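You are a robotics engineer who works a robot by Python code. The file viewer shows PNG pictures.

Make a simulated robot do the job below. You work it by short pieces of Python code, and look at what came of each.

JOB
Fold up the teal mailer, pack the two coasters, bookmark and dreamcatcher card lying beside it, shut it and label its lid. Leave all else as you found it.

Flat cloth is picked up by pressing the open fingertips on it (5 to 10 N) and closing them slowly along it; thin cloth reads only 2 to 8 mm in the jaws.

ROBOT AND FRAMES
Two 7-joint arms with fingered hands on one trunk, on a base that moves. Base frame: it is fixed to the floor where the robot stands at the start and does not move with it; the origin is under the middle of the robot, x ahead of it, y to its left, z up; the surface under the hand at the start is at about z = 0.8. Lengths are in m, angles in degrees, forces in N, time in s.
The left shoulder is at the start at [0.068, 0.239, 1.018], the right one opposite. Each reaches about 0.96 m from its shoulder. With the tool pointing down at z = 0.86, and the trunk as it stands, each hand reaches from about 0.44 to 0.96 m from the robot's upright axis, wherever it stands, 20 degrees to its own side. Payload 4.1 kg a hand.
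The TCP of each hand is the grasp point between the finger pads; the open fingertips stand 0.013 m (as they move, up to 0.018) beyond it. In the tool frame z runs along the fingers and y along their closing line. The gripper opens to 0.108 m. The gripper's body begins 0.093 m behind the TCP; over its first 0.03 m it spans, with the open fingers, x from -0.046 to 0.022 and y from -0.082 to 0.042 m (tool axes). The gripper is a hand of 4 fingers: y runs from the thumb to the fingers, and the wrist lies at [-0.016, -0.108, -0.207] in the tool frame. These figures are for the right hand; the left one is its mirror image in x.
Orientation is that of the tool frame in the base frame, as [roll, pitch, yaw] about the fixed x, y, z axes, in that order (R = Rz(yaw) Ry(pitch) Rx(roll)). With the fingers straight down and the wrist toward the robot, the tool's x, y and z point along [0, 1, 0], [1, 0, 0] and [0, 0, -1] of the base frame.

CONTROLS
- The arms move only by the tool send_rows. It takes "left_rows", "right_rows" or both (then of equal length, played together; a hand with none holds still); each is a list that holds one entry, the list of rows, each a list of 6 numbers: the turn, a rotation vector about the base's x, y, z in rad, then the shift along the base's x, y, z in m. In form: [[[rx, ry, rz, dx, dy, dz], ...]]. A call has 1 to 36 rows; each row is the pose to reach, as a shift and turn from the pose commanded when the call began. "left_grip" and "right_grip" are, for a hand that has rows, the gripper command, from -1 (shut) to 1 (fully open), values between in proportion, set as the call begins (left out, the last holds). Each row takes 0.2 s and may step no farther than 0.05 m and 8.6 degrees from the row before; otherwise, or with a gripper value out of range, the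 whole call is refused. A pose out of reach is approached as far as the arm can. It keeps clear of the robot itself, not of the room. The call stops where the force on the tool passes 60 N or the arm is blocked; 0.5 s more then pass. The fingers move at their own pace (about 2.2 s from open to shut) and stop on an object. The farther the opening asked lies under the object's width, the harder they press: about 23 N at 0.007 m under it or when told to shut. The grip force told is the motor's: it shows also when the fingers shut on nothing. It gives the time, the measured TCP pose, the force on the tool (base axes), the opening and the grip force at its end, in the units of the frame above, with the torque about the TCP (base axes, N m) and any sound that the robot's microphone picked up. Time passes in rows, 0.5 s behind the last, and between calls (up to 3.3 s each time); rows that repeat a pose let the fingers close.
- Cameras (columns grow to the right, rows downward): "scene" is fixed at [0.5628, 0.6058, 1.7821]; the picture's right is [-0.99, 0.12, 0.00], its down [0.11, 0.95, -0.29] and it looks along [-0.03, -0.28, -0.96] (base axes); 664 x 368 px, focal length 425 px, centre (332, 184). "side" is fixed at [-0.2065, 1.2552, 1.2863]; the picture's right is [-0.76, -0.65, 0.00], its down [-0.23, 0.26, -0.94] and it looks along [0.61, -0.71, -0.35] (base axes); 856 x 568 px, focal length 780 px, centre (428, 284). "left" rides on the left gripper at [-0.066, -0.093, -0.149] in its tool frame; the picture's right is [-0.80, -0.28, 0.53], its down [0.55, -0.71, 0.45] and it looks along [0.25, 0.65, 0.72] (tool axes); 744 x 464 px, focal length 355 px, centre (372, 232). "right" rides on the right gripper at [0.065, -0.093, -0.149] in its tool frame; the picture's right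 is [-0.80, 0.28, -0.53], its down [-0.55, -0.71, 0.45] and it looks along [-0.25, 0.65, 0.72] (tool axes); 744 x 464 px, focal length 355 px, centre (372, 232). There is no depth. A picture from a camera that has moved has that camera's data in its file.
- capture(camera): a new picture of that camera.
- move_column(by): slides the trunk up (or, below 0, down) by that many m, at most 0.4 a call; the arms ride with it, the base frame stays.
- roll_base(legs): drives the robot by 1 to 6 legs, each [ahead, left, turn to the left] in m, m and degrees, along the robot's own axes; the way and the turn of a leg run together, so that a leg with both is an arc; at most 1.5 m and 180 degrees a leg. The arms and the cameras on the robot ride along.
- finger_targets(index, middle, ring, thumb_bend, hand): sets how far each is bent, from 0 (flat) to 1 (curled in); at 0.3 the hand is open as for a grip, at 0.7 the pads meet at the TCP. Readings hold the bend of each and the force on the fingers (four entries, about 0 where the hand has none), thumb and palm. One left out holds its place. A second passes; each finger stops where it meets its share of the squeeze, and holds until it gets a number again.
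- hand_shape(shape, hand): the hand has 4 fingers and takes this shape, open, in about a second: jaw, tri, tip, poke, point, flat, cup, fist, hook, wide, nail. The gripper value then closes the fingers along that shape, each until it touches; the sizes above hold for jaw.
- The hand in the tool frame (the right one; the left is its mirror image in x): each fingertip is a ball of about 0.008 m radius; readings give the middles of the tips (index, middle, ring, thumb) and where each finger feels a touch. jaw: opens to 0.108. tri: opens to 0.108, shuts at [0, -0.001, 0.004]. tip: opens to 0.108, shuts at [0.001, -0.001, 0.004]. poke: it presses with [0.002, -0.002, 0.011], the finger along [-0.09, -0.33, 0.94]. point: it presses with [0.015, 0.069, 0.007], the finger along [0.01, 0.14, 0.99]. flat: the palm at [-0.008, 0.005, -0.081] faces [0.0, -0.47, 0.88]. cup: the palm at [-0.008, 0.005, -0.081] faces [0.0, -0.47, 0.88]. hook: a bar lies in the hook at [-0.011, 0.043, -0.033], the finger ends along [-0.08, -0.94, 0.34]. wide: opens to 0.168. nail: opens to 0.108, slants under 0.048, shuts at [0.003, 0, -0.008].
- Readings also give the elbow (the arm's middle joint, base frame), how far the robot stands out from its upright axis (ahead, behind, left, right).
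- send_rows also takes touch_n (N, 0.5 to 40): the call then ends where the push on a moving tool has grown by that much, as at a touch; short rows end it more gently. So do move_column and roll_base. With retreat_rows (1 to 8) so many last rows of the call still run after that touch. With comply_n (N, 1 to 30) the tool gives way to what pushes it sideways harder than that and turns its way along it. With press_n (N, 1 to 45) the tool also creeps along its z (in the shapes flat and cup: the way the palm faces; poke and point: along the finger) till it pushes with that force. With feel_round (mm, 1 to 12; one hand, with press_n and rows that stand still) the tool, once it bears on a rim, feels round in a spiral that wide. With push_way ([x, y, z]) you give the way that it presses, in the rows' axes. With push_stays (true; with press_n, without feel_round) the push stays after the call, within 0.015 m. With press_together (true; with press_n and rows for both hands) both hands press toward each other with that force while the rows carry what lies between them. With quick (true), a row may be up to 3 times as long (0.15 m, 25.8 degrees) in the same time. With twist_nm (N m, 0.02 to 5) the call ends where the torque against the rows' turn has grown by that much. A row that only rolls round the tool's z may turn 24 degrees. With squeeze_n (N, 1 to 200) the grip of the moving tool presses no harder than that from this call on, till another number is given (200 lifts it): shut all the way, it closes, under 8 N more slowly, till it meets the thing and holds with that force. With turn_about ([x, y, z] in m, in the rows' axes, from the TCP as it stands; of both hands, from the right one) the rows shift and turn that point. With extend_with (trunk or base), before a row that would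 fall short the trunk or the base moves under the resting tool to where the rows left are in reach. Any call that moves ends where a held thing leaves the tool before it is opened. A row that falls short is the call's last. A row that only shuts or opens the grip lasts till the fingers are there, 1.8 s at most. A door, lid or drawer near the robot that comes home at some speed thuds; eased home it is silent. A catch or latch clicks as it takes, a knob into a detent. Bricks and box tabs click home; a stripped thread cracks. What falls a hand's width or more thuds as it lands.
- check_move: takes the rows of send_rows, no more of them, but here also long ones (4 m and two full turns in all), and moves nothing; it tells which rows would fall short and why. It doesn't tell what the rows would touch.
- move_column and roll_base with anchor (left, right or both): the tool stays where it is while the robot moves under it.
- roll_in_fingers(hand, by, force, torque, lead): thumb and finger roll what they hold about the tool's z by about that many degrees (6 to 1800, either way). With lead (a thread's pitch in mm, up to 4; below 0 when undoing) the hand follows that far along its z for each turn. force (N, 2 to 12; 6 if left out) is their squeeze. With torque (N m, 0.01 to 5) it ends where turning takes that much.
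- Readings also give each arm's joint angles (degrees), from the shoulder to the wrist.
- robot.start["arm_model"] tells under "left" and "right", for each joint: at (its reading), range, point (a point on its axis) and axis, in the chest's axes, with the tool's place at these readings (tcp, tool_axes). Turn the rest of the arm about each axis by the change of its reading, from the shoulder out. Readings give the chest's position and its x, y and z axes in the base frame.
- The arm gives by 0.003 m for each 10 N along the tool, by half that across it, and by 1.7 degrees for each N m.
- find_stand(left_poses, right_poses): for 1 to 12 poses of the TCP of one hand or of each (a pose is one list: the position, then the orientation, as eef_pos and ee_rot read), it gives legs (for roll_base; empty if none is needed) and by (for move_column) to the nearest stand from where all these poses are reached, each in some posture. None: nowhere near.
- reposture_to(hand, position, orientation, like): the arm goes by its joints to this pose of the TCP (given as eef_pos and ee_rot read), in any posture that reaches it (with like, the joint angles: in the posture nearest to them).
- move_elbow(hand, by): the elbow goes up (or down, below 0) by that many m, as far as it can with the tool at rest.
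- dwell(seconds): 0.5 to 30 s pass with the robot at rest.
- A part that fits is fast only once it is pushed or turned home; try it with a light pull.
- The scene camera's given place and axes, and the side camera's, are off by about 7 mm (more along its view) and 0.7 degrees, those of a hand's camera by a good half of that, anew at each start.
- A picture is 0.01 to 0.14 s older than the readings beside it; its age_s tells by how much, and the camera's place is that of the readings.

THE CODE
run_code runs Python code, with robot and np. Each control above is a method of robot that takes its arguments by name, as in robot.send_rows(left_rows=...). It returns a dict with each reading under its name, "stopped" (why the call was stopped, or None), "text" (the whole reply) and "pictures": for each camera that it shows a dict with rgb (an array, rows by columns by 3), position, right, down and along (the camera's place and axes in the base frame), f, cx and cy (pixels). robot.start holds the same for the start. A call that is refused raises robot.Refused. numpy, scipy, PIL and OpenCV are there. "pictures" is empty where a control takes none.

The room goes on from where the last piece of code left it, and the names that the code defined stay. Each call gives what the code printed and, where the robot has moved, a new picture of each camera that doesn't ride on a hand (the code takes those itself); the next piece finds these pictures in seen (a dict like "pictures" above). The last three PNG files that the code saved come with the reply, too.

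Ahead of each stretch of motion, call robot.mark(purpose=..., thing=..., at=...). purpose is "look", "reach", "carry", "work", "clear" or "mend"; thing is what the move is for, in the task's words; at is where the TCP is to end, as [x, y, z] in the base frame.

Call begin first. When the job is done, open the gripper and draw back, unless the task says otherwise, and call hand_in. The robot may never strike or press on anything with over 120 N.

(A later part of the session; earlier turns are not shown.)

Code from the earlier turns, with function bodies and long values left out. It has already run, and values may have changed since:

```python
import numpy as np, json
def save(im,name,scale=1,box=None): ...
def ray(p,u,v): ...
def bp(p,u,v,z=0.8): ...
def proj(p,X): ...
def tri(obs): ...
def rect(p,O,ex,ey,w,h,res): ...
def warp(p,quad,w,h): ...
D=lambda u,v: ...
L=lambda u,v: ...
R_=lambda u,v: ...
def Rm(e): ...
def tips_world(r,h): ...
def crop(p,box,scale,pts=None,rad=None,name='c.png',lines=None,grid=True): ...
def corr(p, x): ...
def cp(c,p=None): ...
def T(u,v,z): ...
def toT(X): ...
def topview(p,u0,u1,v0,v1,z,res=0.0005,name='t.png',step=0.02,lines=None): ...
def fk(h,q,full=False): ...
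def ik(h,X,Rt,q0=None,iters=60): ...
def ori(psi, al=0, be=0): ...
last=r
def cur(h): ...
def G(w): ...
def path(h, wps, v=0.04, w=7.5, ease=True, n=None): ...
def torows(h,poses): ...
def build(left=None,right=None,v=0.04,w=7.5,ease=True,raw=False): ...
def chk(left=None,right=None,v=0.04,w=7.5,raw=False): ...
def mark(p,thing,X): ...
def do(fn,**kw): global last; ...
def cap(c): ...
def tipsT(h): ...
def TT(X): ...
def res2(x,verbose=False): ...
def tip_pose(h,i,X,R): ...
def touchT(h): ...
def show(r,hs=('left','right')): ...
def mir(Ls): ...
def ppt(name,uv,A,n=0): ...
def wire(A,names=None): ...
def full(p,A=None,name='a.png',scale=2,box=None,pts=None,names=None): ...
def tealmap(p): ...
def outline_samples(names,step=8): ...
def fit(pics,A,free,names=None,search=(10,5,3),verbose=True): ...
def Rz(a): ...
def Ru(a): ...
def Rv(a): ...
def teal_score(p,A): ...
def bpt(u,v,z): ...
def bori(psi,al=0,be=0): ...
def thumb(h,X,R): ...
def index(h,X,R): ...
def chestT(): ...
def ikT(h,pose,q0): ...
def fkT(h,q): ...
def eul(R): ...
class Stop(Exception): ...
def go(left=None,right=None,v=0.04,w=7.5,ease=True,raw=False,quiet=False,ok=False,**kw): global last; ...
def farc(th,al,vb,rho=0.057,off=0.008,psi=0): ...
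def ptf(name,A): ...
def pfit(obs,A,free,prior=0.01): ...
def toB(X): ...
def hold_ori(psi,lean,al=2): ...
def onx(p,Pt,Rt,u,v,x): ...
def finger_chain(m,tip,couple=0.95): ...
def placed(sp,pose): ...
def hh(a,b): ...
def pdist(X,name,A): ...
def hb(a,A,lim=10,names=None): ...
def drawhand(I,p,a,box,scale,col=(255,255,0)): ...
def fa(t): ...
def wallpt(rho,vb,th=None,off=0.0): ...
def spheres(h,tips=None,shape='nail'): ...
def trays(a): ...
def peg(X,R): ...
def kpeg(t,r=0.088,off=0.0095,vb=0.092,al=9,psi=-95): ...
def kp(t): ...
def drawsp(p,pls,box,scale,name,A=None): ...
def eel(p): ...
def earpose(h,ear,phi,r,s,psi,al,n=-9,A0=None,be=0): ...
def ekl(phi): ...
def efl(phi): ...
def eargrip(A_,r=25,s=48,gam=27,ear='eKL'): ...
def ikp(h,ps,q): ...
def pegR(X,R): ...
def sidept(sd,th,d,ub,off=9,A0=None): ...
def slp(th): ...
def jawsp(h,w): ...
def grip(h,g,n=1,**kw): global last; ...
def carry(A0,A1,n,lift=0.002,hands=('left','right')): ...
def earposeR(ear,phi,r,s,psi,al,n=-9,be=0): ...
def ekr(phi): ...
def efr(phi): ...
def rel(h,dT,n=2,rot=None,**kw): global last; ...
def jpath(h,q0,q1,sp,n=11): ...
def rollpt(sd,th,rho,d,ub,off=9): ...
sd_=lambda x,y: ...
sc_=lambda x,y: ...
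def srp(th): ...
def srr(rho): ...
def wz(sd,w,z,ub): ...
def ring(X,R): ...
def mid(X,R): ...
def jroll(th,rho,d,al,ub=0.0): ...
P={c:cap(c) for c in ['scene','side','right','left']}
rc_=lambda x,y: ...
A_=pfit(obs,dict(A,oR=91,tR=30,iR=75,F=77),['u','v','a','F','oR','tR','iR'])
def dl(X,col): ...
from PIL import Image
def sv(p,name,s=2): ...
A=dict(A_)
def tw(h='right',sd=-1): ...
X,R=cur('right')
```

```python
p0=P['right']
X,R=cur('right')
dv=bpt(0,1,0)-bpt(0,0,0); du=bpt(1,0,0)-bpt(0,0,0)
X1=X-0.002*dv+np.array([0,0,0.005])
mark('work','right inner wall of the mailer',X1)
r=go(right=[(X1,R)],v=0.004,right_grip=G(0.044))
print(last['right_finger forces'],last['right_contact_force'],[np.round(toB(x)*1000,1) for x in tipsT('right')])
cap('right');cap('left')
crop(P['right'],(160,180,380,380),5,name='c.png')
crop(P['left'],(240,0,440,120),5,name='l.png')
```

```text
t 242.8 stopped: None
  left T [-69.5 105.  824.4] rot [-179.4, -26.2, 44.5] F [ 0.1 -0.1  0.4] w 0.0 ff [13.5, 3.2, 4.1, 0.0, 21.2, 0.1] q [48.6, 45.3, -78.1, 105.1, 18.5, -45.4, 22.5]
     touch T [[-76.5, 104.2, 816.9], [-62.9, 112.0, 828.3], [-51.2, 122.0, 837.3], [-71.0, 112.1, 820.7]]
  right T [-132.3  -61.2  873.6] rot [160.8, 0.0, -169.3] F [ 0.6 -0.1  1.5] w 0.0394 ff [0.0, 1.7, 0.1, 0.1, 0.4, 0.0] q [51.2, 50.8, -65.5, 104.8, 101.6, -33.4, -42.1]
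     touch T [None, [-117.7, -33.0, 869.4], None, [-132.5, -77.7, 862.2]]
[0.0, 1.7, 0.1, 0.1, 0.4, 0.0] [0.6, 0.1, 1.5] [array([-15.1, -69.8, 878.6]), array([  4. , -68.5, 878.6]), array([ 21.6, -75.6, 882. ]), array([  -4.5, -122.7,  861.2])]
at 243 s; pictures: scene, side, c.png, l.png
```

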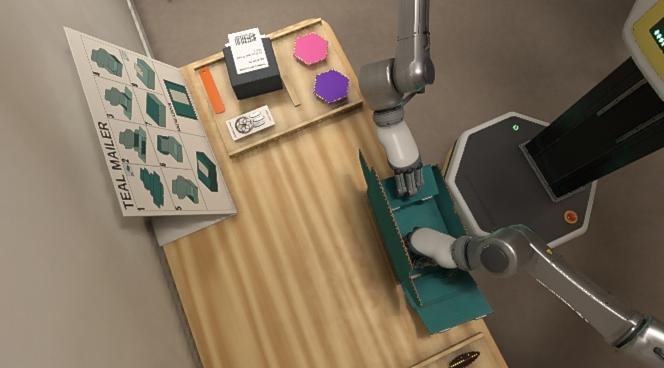

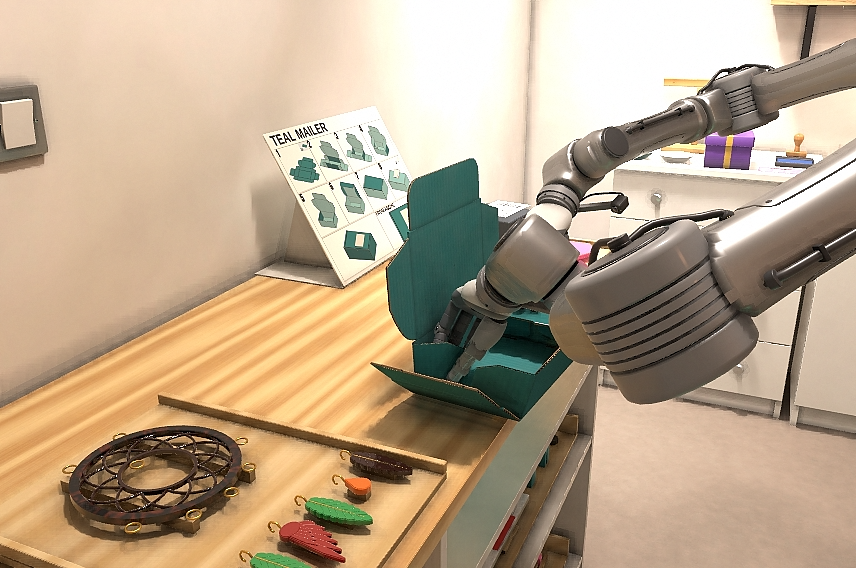

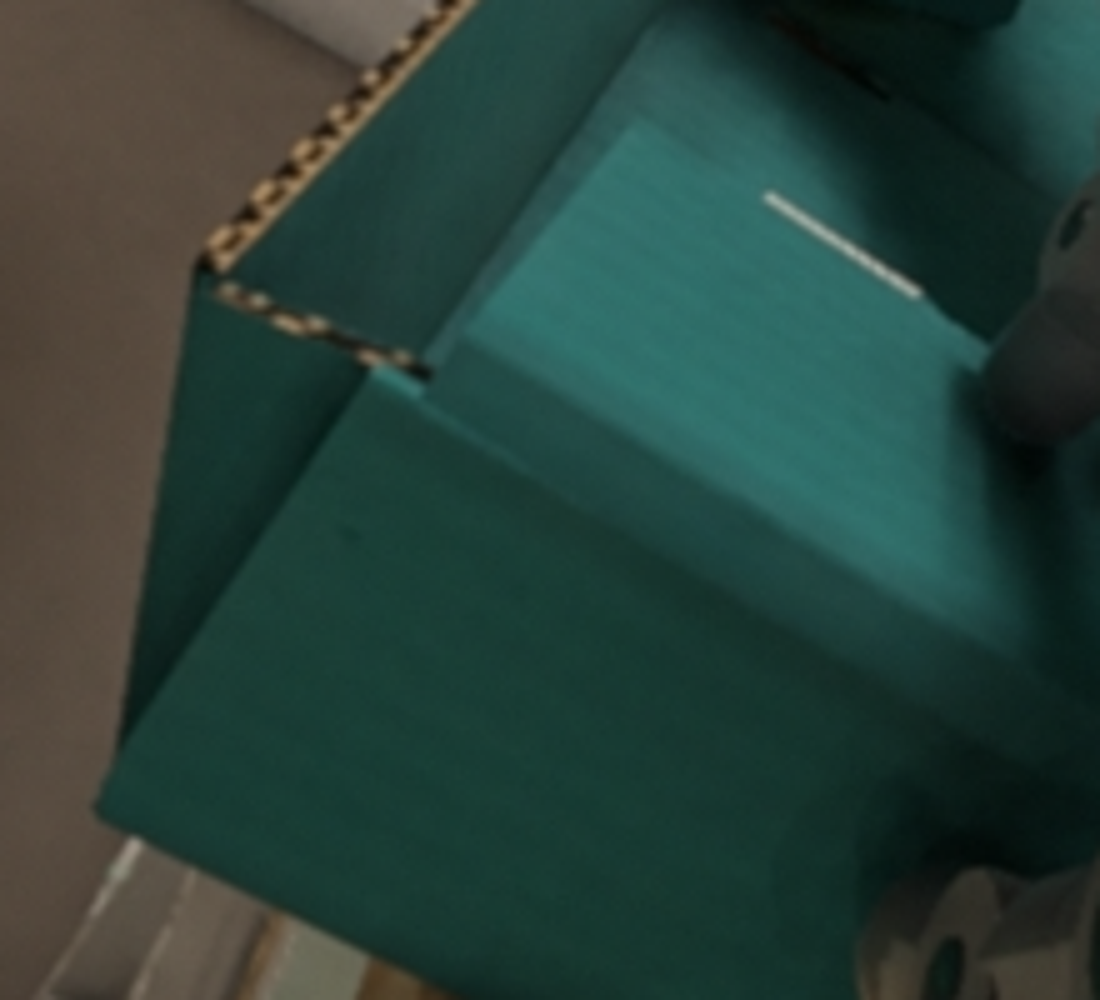

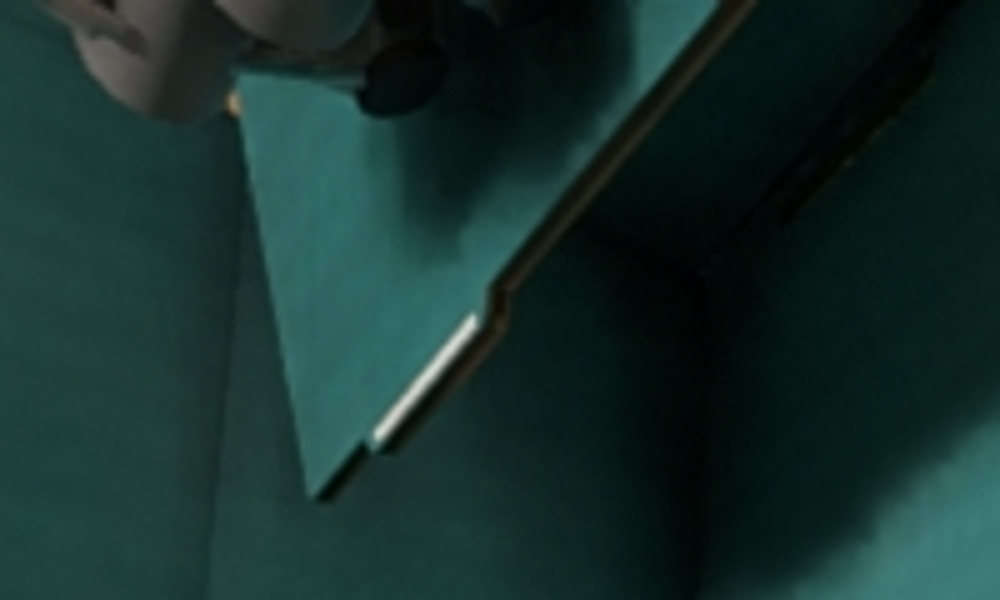

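```python
def caps(*cs):
    for c in cs:
        p=cap(c)
        if p is not None: P[c]=p
caps('right','left')
print(P['right']['position'],p0['position'])
crop(P['right'],(160,180,380,380),5,name='c.png')
crop(P['left'],(240,0,440,120),5,name='l.png')
```

```text
[0.31493185 0.21382224 0.98249311] [0.31482984 0.2162258  0.97650753]
at 243 s; pictures: c.png, l.png
```

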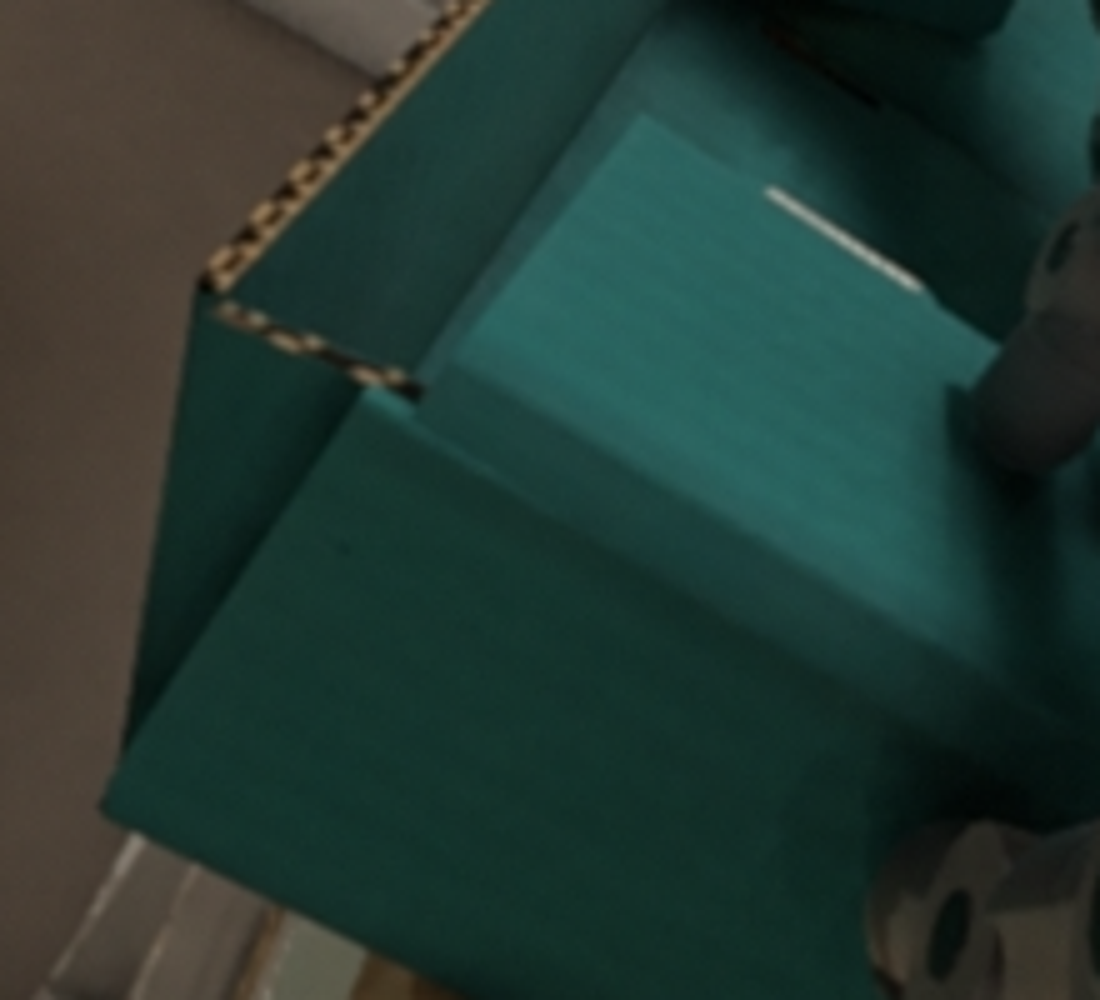

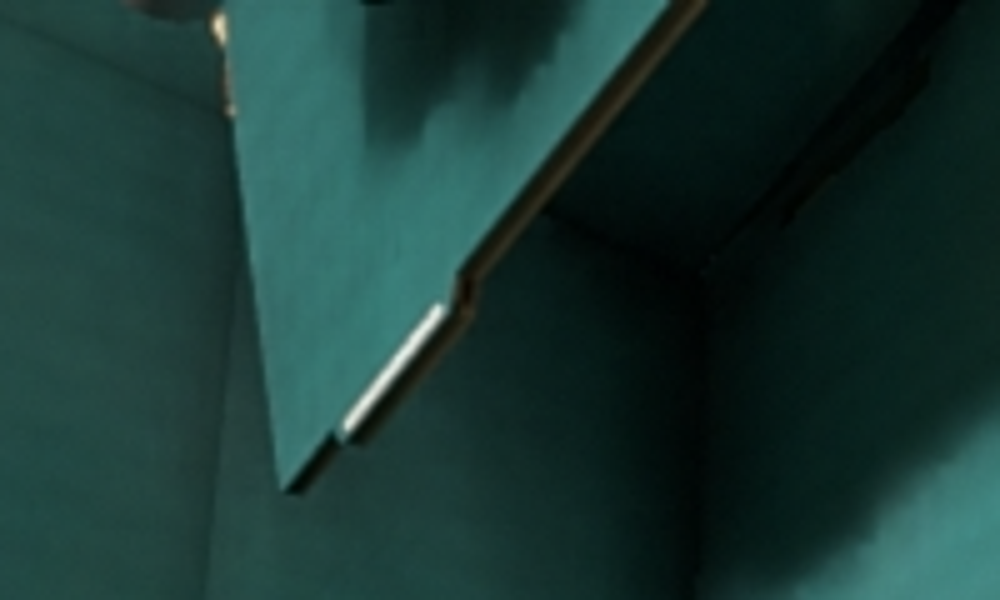

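```python
print(ppt('eFR',(-140,-110.5),A), ppt('eFR',(-140,-110.5),A,1.25), ppt('eFR',(-140,-110.5),A,0.00125))
p=P['right']
def px(p,name,uv,A,n=0):
    return np.array(proj(p,TT(ppt(name,uv,A,n))))[:2]
def px2(p,name,uv,A,n=0):
    return np.array(proj(p,ppt(name,uv,A,n)))[:2]
for f in (px,px2):
    try: print(f(p,'eFR',(-140,-110.5),A),f(p,'oR',(-74,-183),A),f(p,'oR',(-74,-113),A))
    except Exception as e: print(e)
full(p,A,'a.png',5,box=(160,180,380,380))
```

```text
[-0.21668119 -0.06594994  0.86513549] [-0.21636673 -0.06474103  0.86518164] [-0.21668088 -0.06594874  0.86513553]
[199.81930922 243.94821023] [234.27971502 261.05447434] [179.18635423 342.24136842]
[1185.13099448  452.72336962] [1143.52280241  434.77706015] [1340.52490709  392.38171578]
at 243 s; pictures: a.png
```

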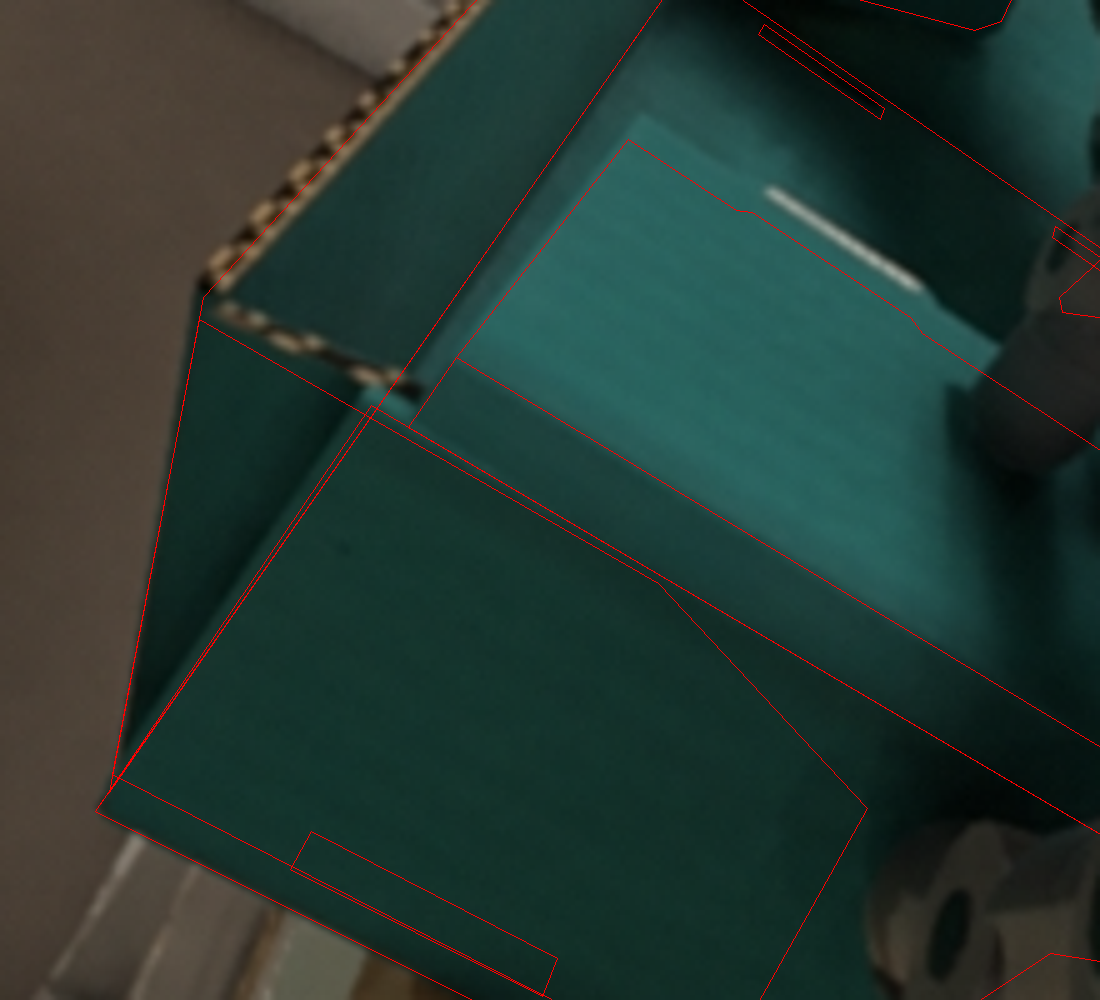

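```python
from scipy.ndimage import map_coordinates
def edge_pts(p,a,b,n=25,half=4):
    # centre of the tan edge across the line a-b
    a=np.array(a,float);b=np.array(b,float);d=(b-a)/np.linalg.norm(b-a);nn=np.array([-d[1],d[0]])
    im=p['rgb'].astype(float);sc=im[...,0]-0.55*im[...,1]
    out=[]
    for t in np.linspace(0,1,n):
        c=a+t*(b-a);s=np.linspace(-half,half,33)
        q=c[None]+s[:,None]*nn[None]
        val=map_coordinates(sc,[q[:,1]-0.5,q[:,0]-0.5],order=1);val=np.clip(val-np.percentile(val,20),0,None)**2
        out.append(c+nn*(val@s)/val.sum())
    return np.array(out)
e=edge_pts(p,(160+225/5,180+312/5),(160+410/5,180+388/5))
print(np.polyfit(e[:,0],e[:,1],1))
for ang in (80,85,90,95,100,105):
    A2=dict(A,eFR=ang)
    a=px(p,'eFR',(-140,-110.5),A2);b=px(p,'eFR',(-138.5,-132.75),A2)
    print(ang,a,b,(b-a)[1]/(b-a)[0])
crop(P['right'],(190,225,270,285),14,name='c.png',grid=False)
# left front ear, seen face on
full(p,A,'a.png',7,box=(285,95,395,205))
```

```text
[  0.40418979 159.55849401]
80 [199.81930922 243.94821023] [245.48464294 271.0119631 ] 0.5926542229755899
85 [199.81930922 243.94821023] [247.82039019 268.44067555] 0.5102482033090495
90 [199.81930922 243.94821023] [249.74408364 265.7615701 ] 0.43692455548452785
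95 [199.81930922 243.94821023] [251.25502515 262.99726314] 0.3703468022118682
100 [199.81930922 243.94821023] [252.35552998 260.16955888] 0.30876504672572247
105 [199.81930922 243.94821023] [253.05053189 257.29933643] 0.25081381820538634
at 243 s; pictures: c.png, a.png
```

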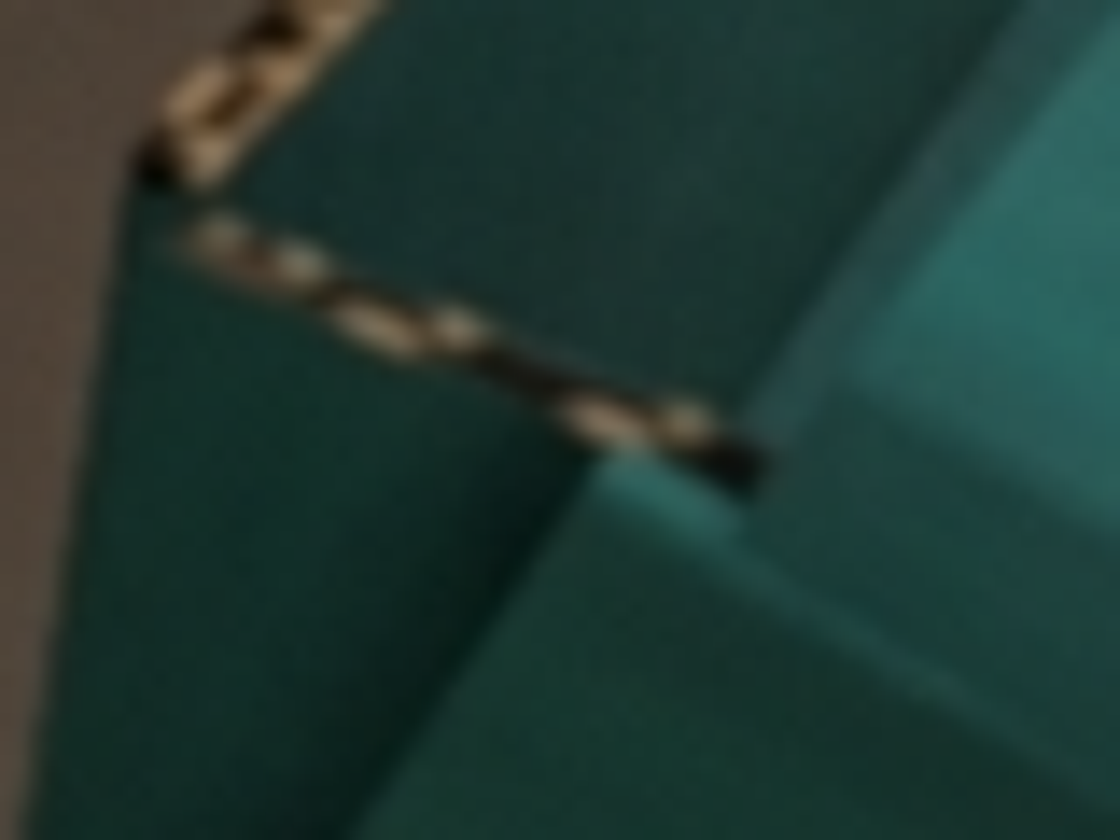

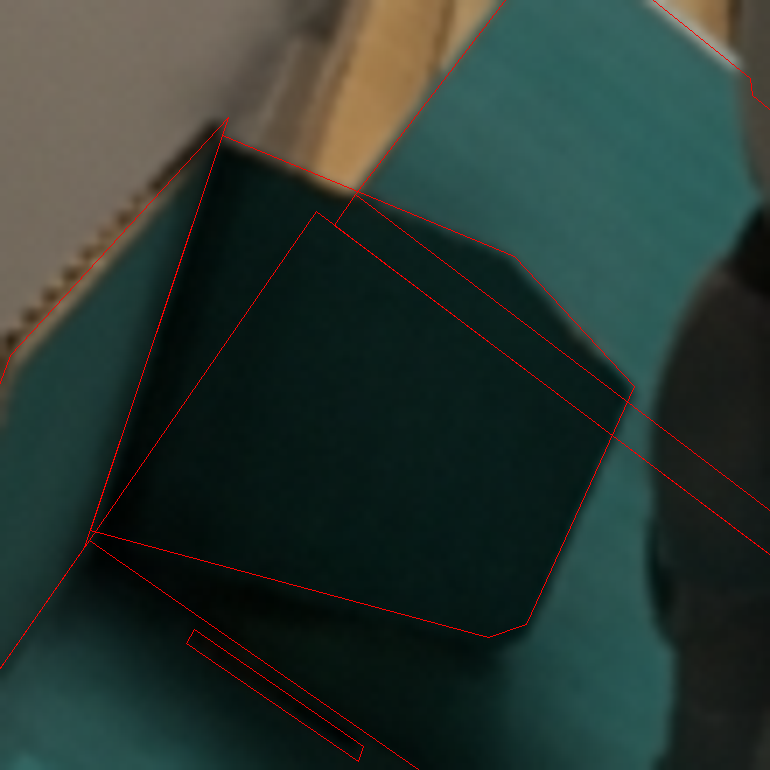

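```python
def st(h='right'):
    print('ff',last[h+'_finger forces'],'F',last[h+'_contact_force'],'w',last[h+'_gripper_width'],[list(np.round(toB(x)*1000-np.array([0,0,801]),1)) for x in tipsT(h)])
X,R=cur('right')
mark('work','right inner wall of the mailer',X-0.002*dv+np.array([0,0,-0.011]))
r=rel('right',-0.002*dv+np.array([0,0,-0.011]),n=5)
st()
caps('right','left')
crop(P['right'],(160,180,380,380),5,name='c.png')
crop(P['left'],(240,0,440,120),5,name='l.png')
```

```text
t 244.7 stopped: stopped in row 5 (right hand): the held thing left the tool; the commanded pose is now the measured one
  left T [-69.5 104.8 824.3] rot [-179.6, -26.0, 44.6] F [-1.3  0.7  0.1] w 0.0 ff [13.5, 3.2, 4.2, 0.0, 21.0, 0.0] q [48.6, 45.3, -78.1, 105.1, 18.5, -45.3, 22.5]
     touch T [[-75.9, 104.1, 816.8], [-62.8, 112.8, 827.1], [-51.6, 121.6, 836.7], [-71.9, 111.8, 822.0]]
  right T [-130.4  -60.8  866.1] rot [160.1, 0.2, -169.3] F [ 0.5 -0.1  1.1] w 0.0444 ff [0.0, 1.9, 0.0, 0.0, 0.0, 0.1] q [50.1, 50.3, -64.8, 104.0, 102.2, -33.3, -44.1]
     touch T [None, [-119.3, -31.0, 862.9], None, None]
ff [0.0, 1.9, 0.0, 0.0, 0.0, 0.1] F [0.5, 0.0, 1.1] w 0.0444 [[np.float64(-12.9), np.float64(-66.4), np.float64(71.7)], [np.float64(6.0), np.float64(-67.8), np.float64(71.9)], [np.float64(23.0), np.float64(-67.6), np.float64(75.4)], [np.float64(-1.3), np.float64(-123.3), np.float64(52.0)]]
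at 245 s; pictures: scene, side, c.png, l.png
```

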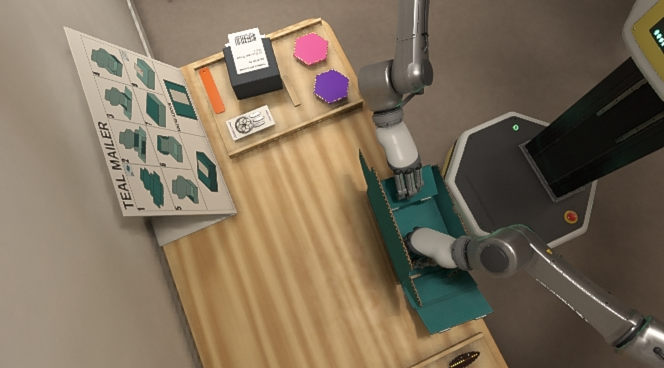

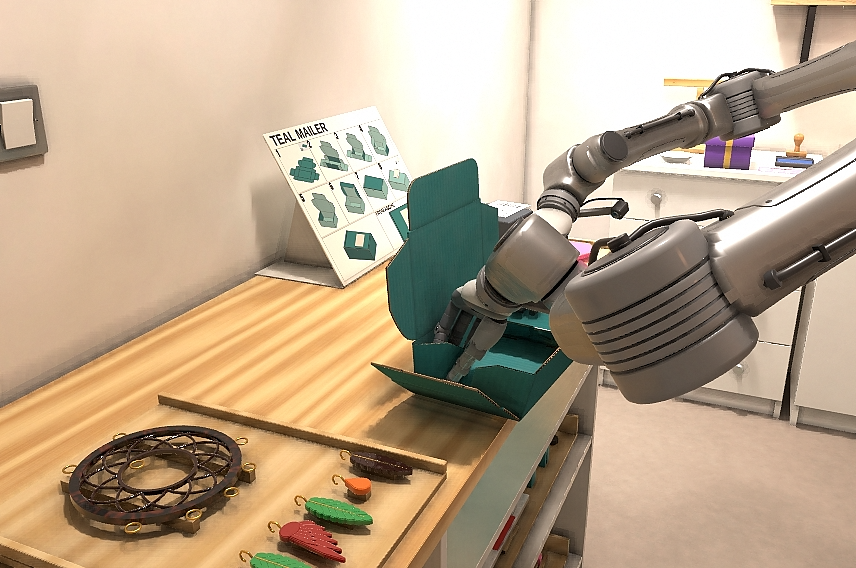

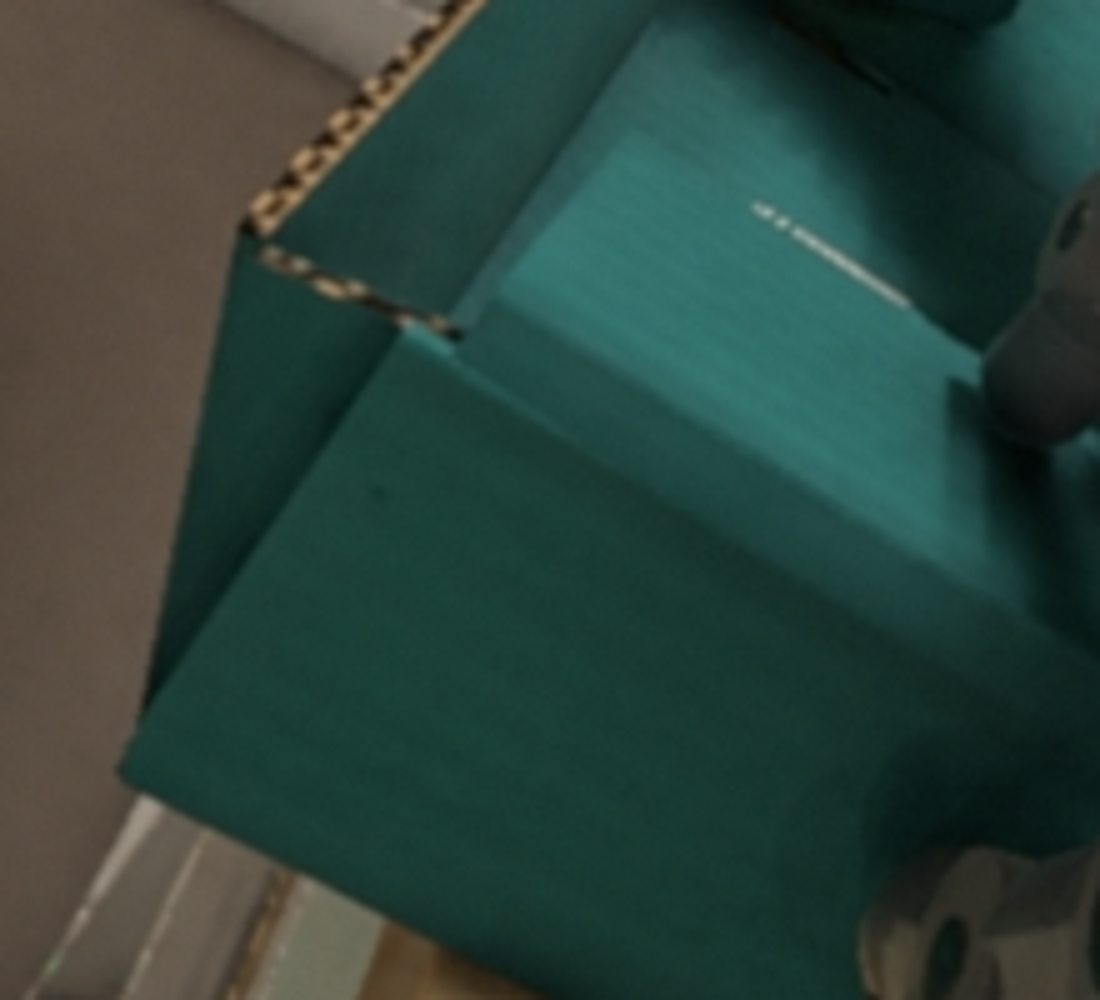

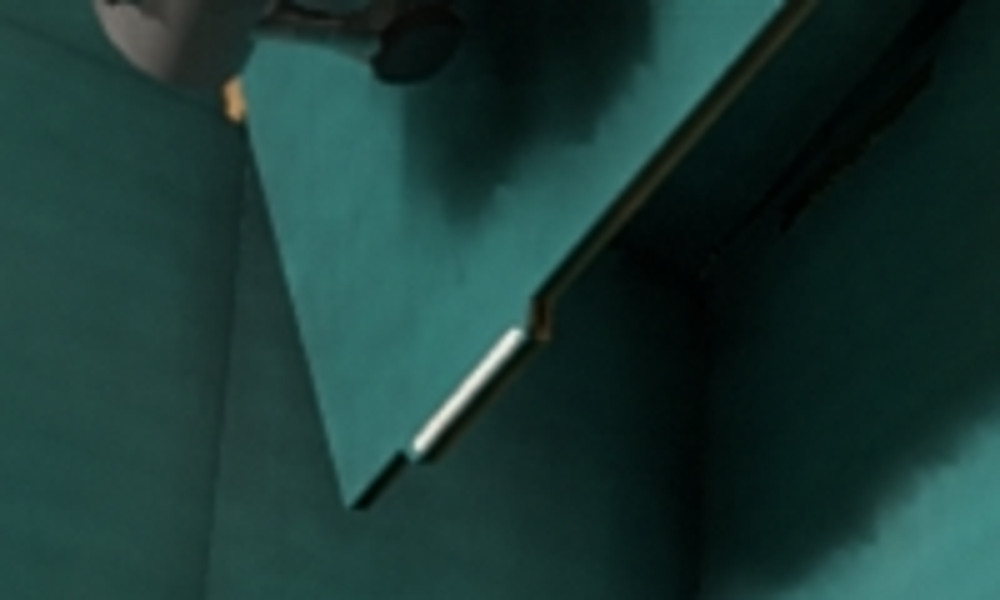

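```python
X,R=cur('right')
d=-0.003*dv+np.array([0,0,-0.010])
mark('work','right inner wall of the mailer',X+d)
r=rel('right',d,n=5,touch_n=7)
st()
caps('right','left')
crop(P['right'],(160,180,380,380),5,name='c.png')
crop(P['left'],(240,0,440,120),5,name='l.png')
```

```text
t 246.4 stopped: stopped in row 5 (right hand): the force on the tool changed by as much as was asked; the commanded pose now lies on the row's line, as far along as the tool got
  left T [-69.6 105.1 824.3] rot [-179.6, -26.0, 44.6] F [ 0.1 -1.   0.6] w 0.0 ff [13.3, 3.3, 4.8, 0.0, 21.2, 0.2] q [48.6, 45.3, -78.1, 105.1, 18.5, -45.3, 22.5]
     touch T [[-77.1, 105.1, 816.9], [-62.5, 113.1, 827.9], [-51.1, 120.4, 837.5], [-72.0, 111.6, 821.5]]
  right T [-130.6  -62.1  864.4] rot [159.8, 0.2, -169.3] F [0.4 2.2 3. ] w 0.0438 ff [0.1, 2.8, 0.1, 0.0, 0.0, 0.1] q [49.4, 50.2, -64.2, 103.6, 102.8, -33.5, -45.2]
     touch T [None, [-122.0, -31.2, 862.1], None, None]
ff [0.1, 2.8, 0.1, 0.0, 0.0, 0.1] F [-0.3, 2.2, 3.0] w 0.0438 [[np.float64(-13.3), np.float64(-68.9), np.float64(69.8)], [np.float64(4.0), np.float64(-68.1), np.float64(70.5)], [np.float64(23.0), np.float64(-69.0), np.float64(73.9)], [np.float64(-1.3), np.float64(-124.5), np.float64(50.1)]]
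at 246 s; pictures: scene, side, c.png, l.png
```

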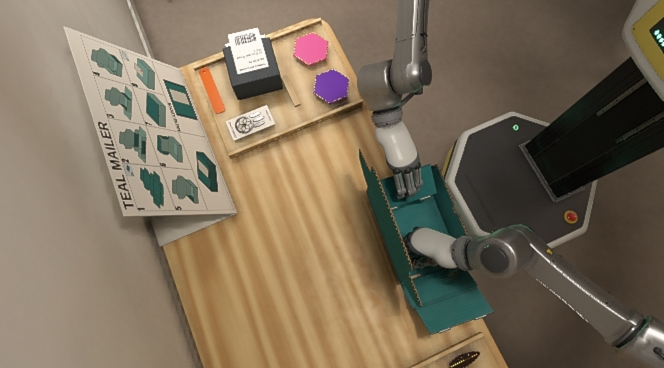

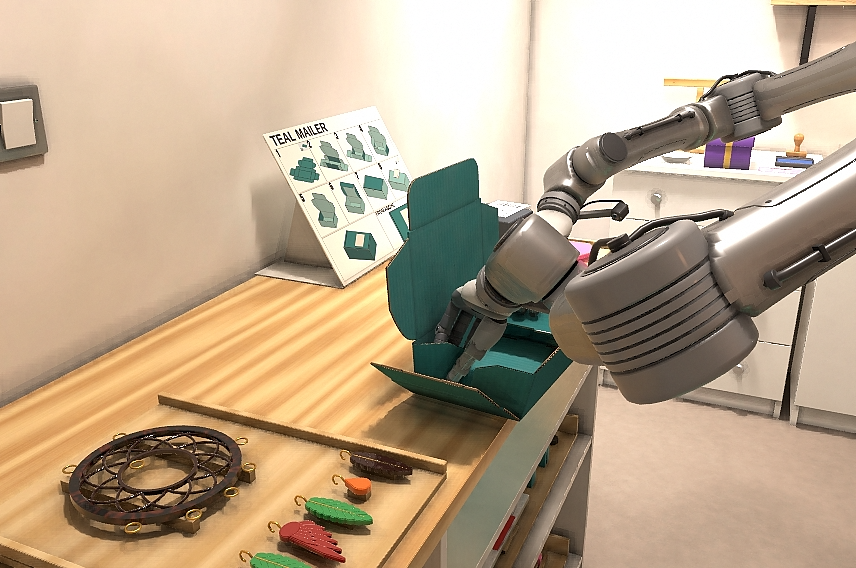

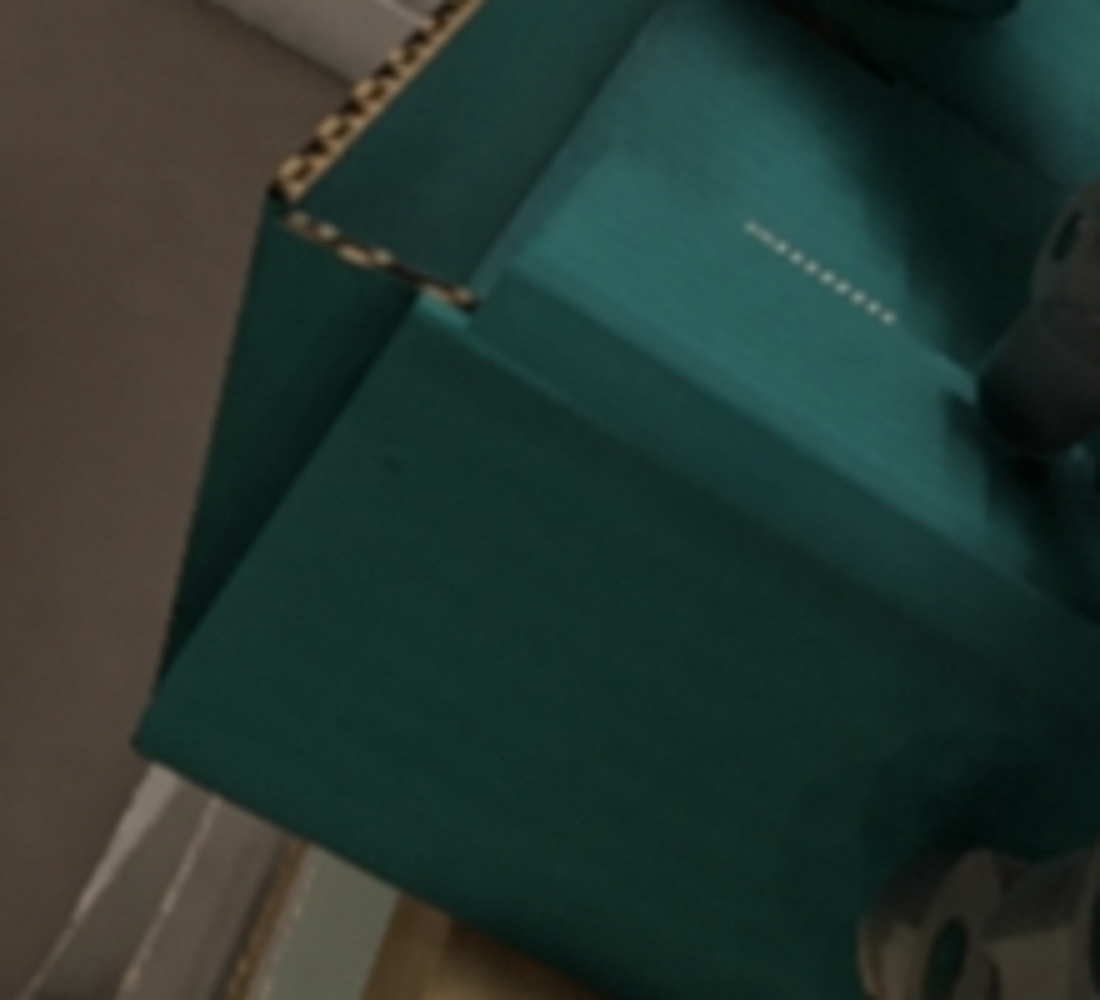

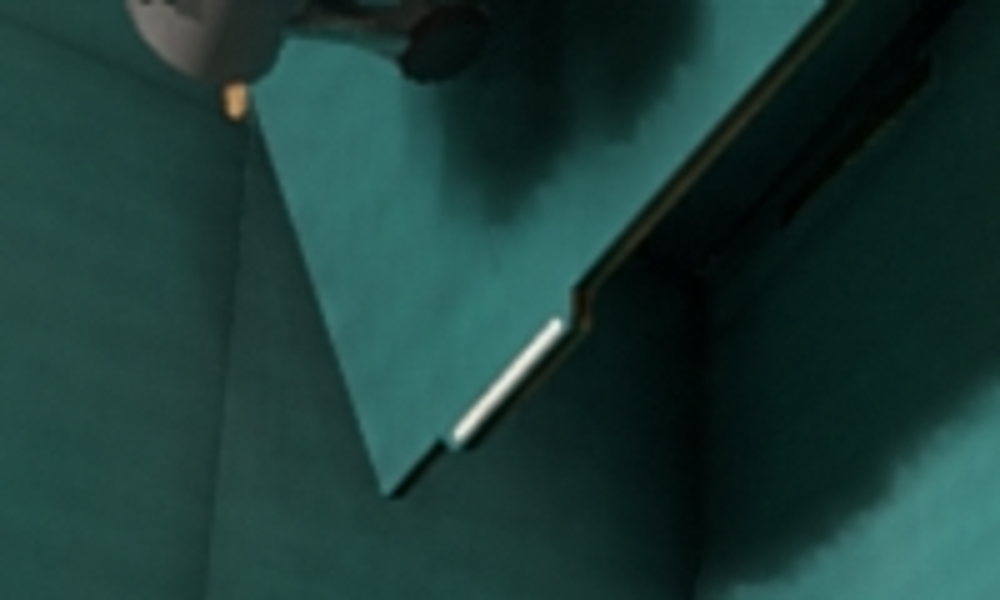

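```python
pa=dict(P)
X,R=cur('right')
d=-0.002*dv+np.array([0,0,-0.006])
mark('work','right inner wall of the mailer',X+d)
r=rel('right',d,n=4)
st()
caps('right','left')
crop(P['right'],(160,180,380,380),5,name='c.png')
sv(P['left'],'l.png')
sv(P['right'],'r.png')
```

```text
t 247.7 stopped: None
  left T [-69.7 105.  824.3] rot [-179.4, -26.1, 44.5] F [-0.2 -0.1  0.9] w 0.0 ff [13.0, 3.4, 4.8, 0.0, 21.1, 0.0] q [48.6, 45.2, -78.1, 105.0, 18.5, -45.3, 22.5]
     touch T [[-75.4, 104.9, 817.9], [-63.4, 112.7, 828.1], [-51.2, 121.3, 837.2], [-71.8, 112.1, 821.9]]
  right T [-132.9  -63.4  859. ] rot [159.9, 0.2, -169.3] F [-0.8  0.5  8. ] w 0.0445 ff [0.7, 6.4, 0.1, 0.0, 0.1, 0.1] q [49.1, 49.9, -64.1, 103.1, 103.0, -33.7, -45.9]
     touch T [[-139.6, -35.5, 858.8], [-123.0, -33.0, 857.1], None, None]
ff [0.7, 6.4, 0.1, 0.0, 0.1, 0.1] F [-0.9, 0.2, 8.0] w 0.0445 [[np.float64(-15.8), np.float64(-70.0), np.float64(64.9)], [np.float64(3.7), np.float64(-69.6), np.float64(65.1)], [np.float64(20.9), np.float64(-70.5), np.float64(68.4)], [np.float64(-3.5), np.float64(-126.0), np.float64(44.8)]]
at 248 s; pictures: scene, side, c.png, l.png, r.png
```

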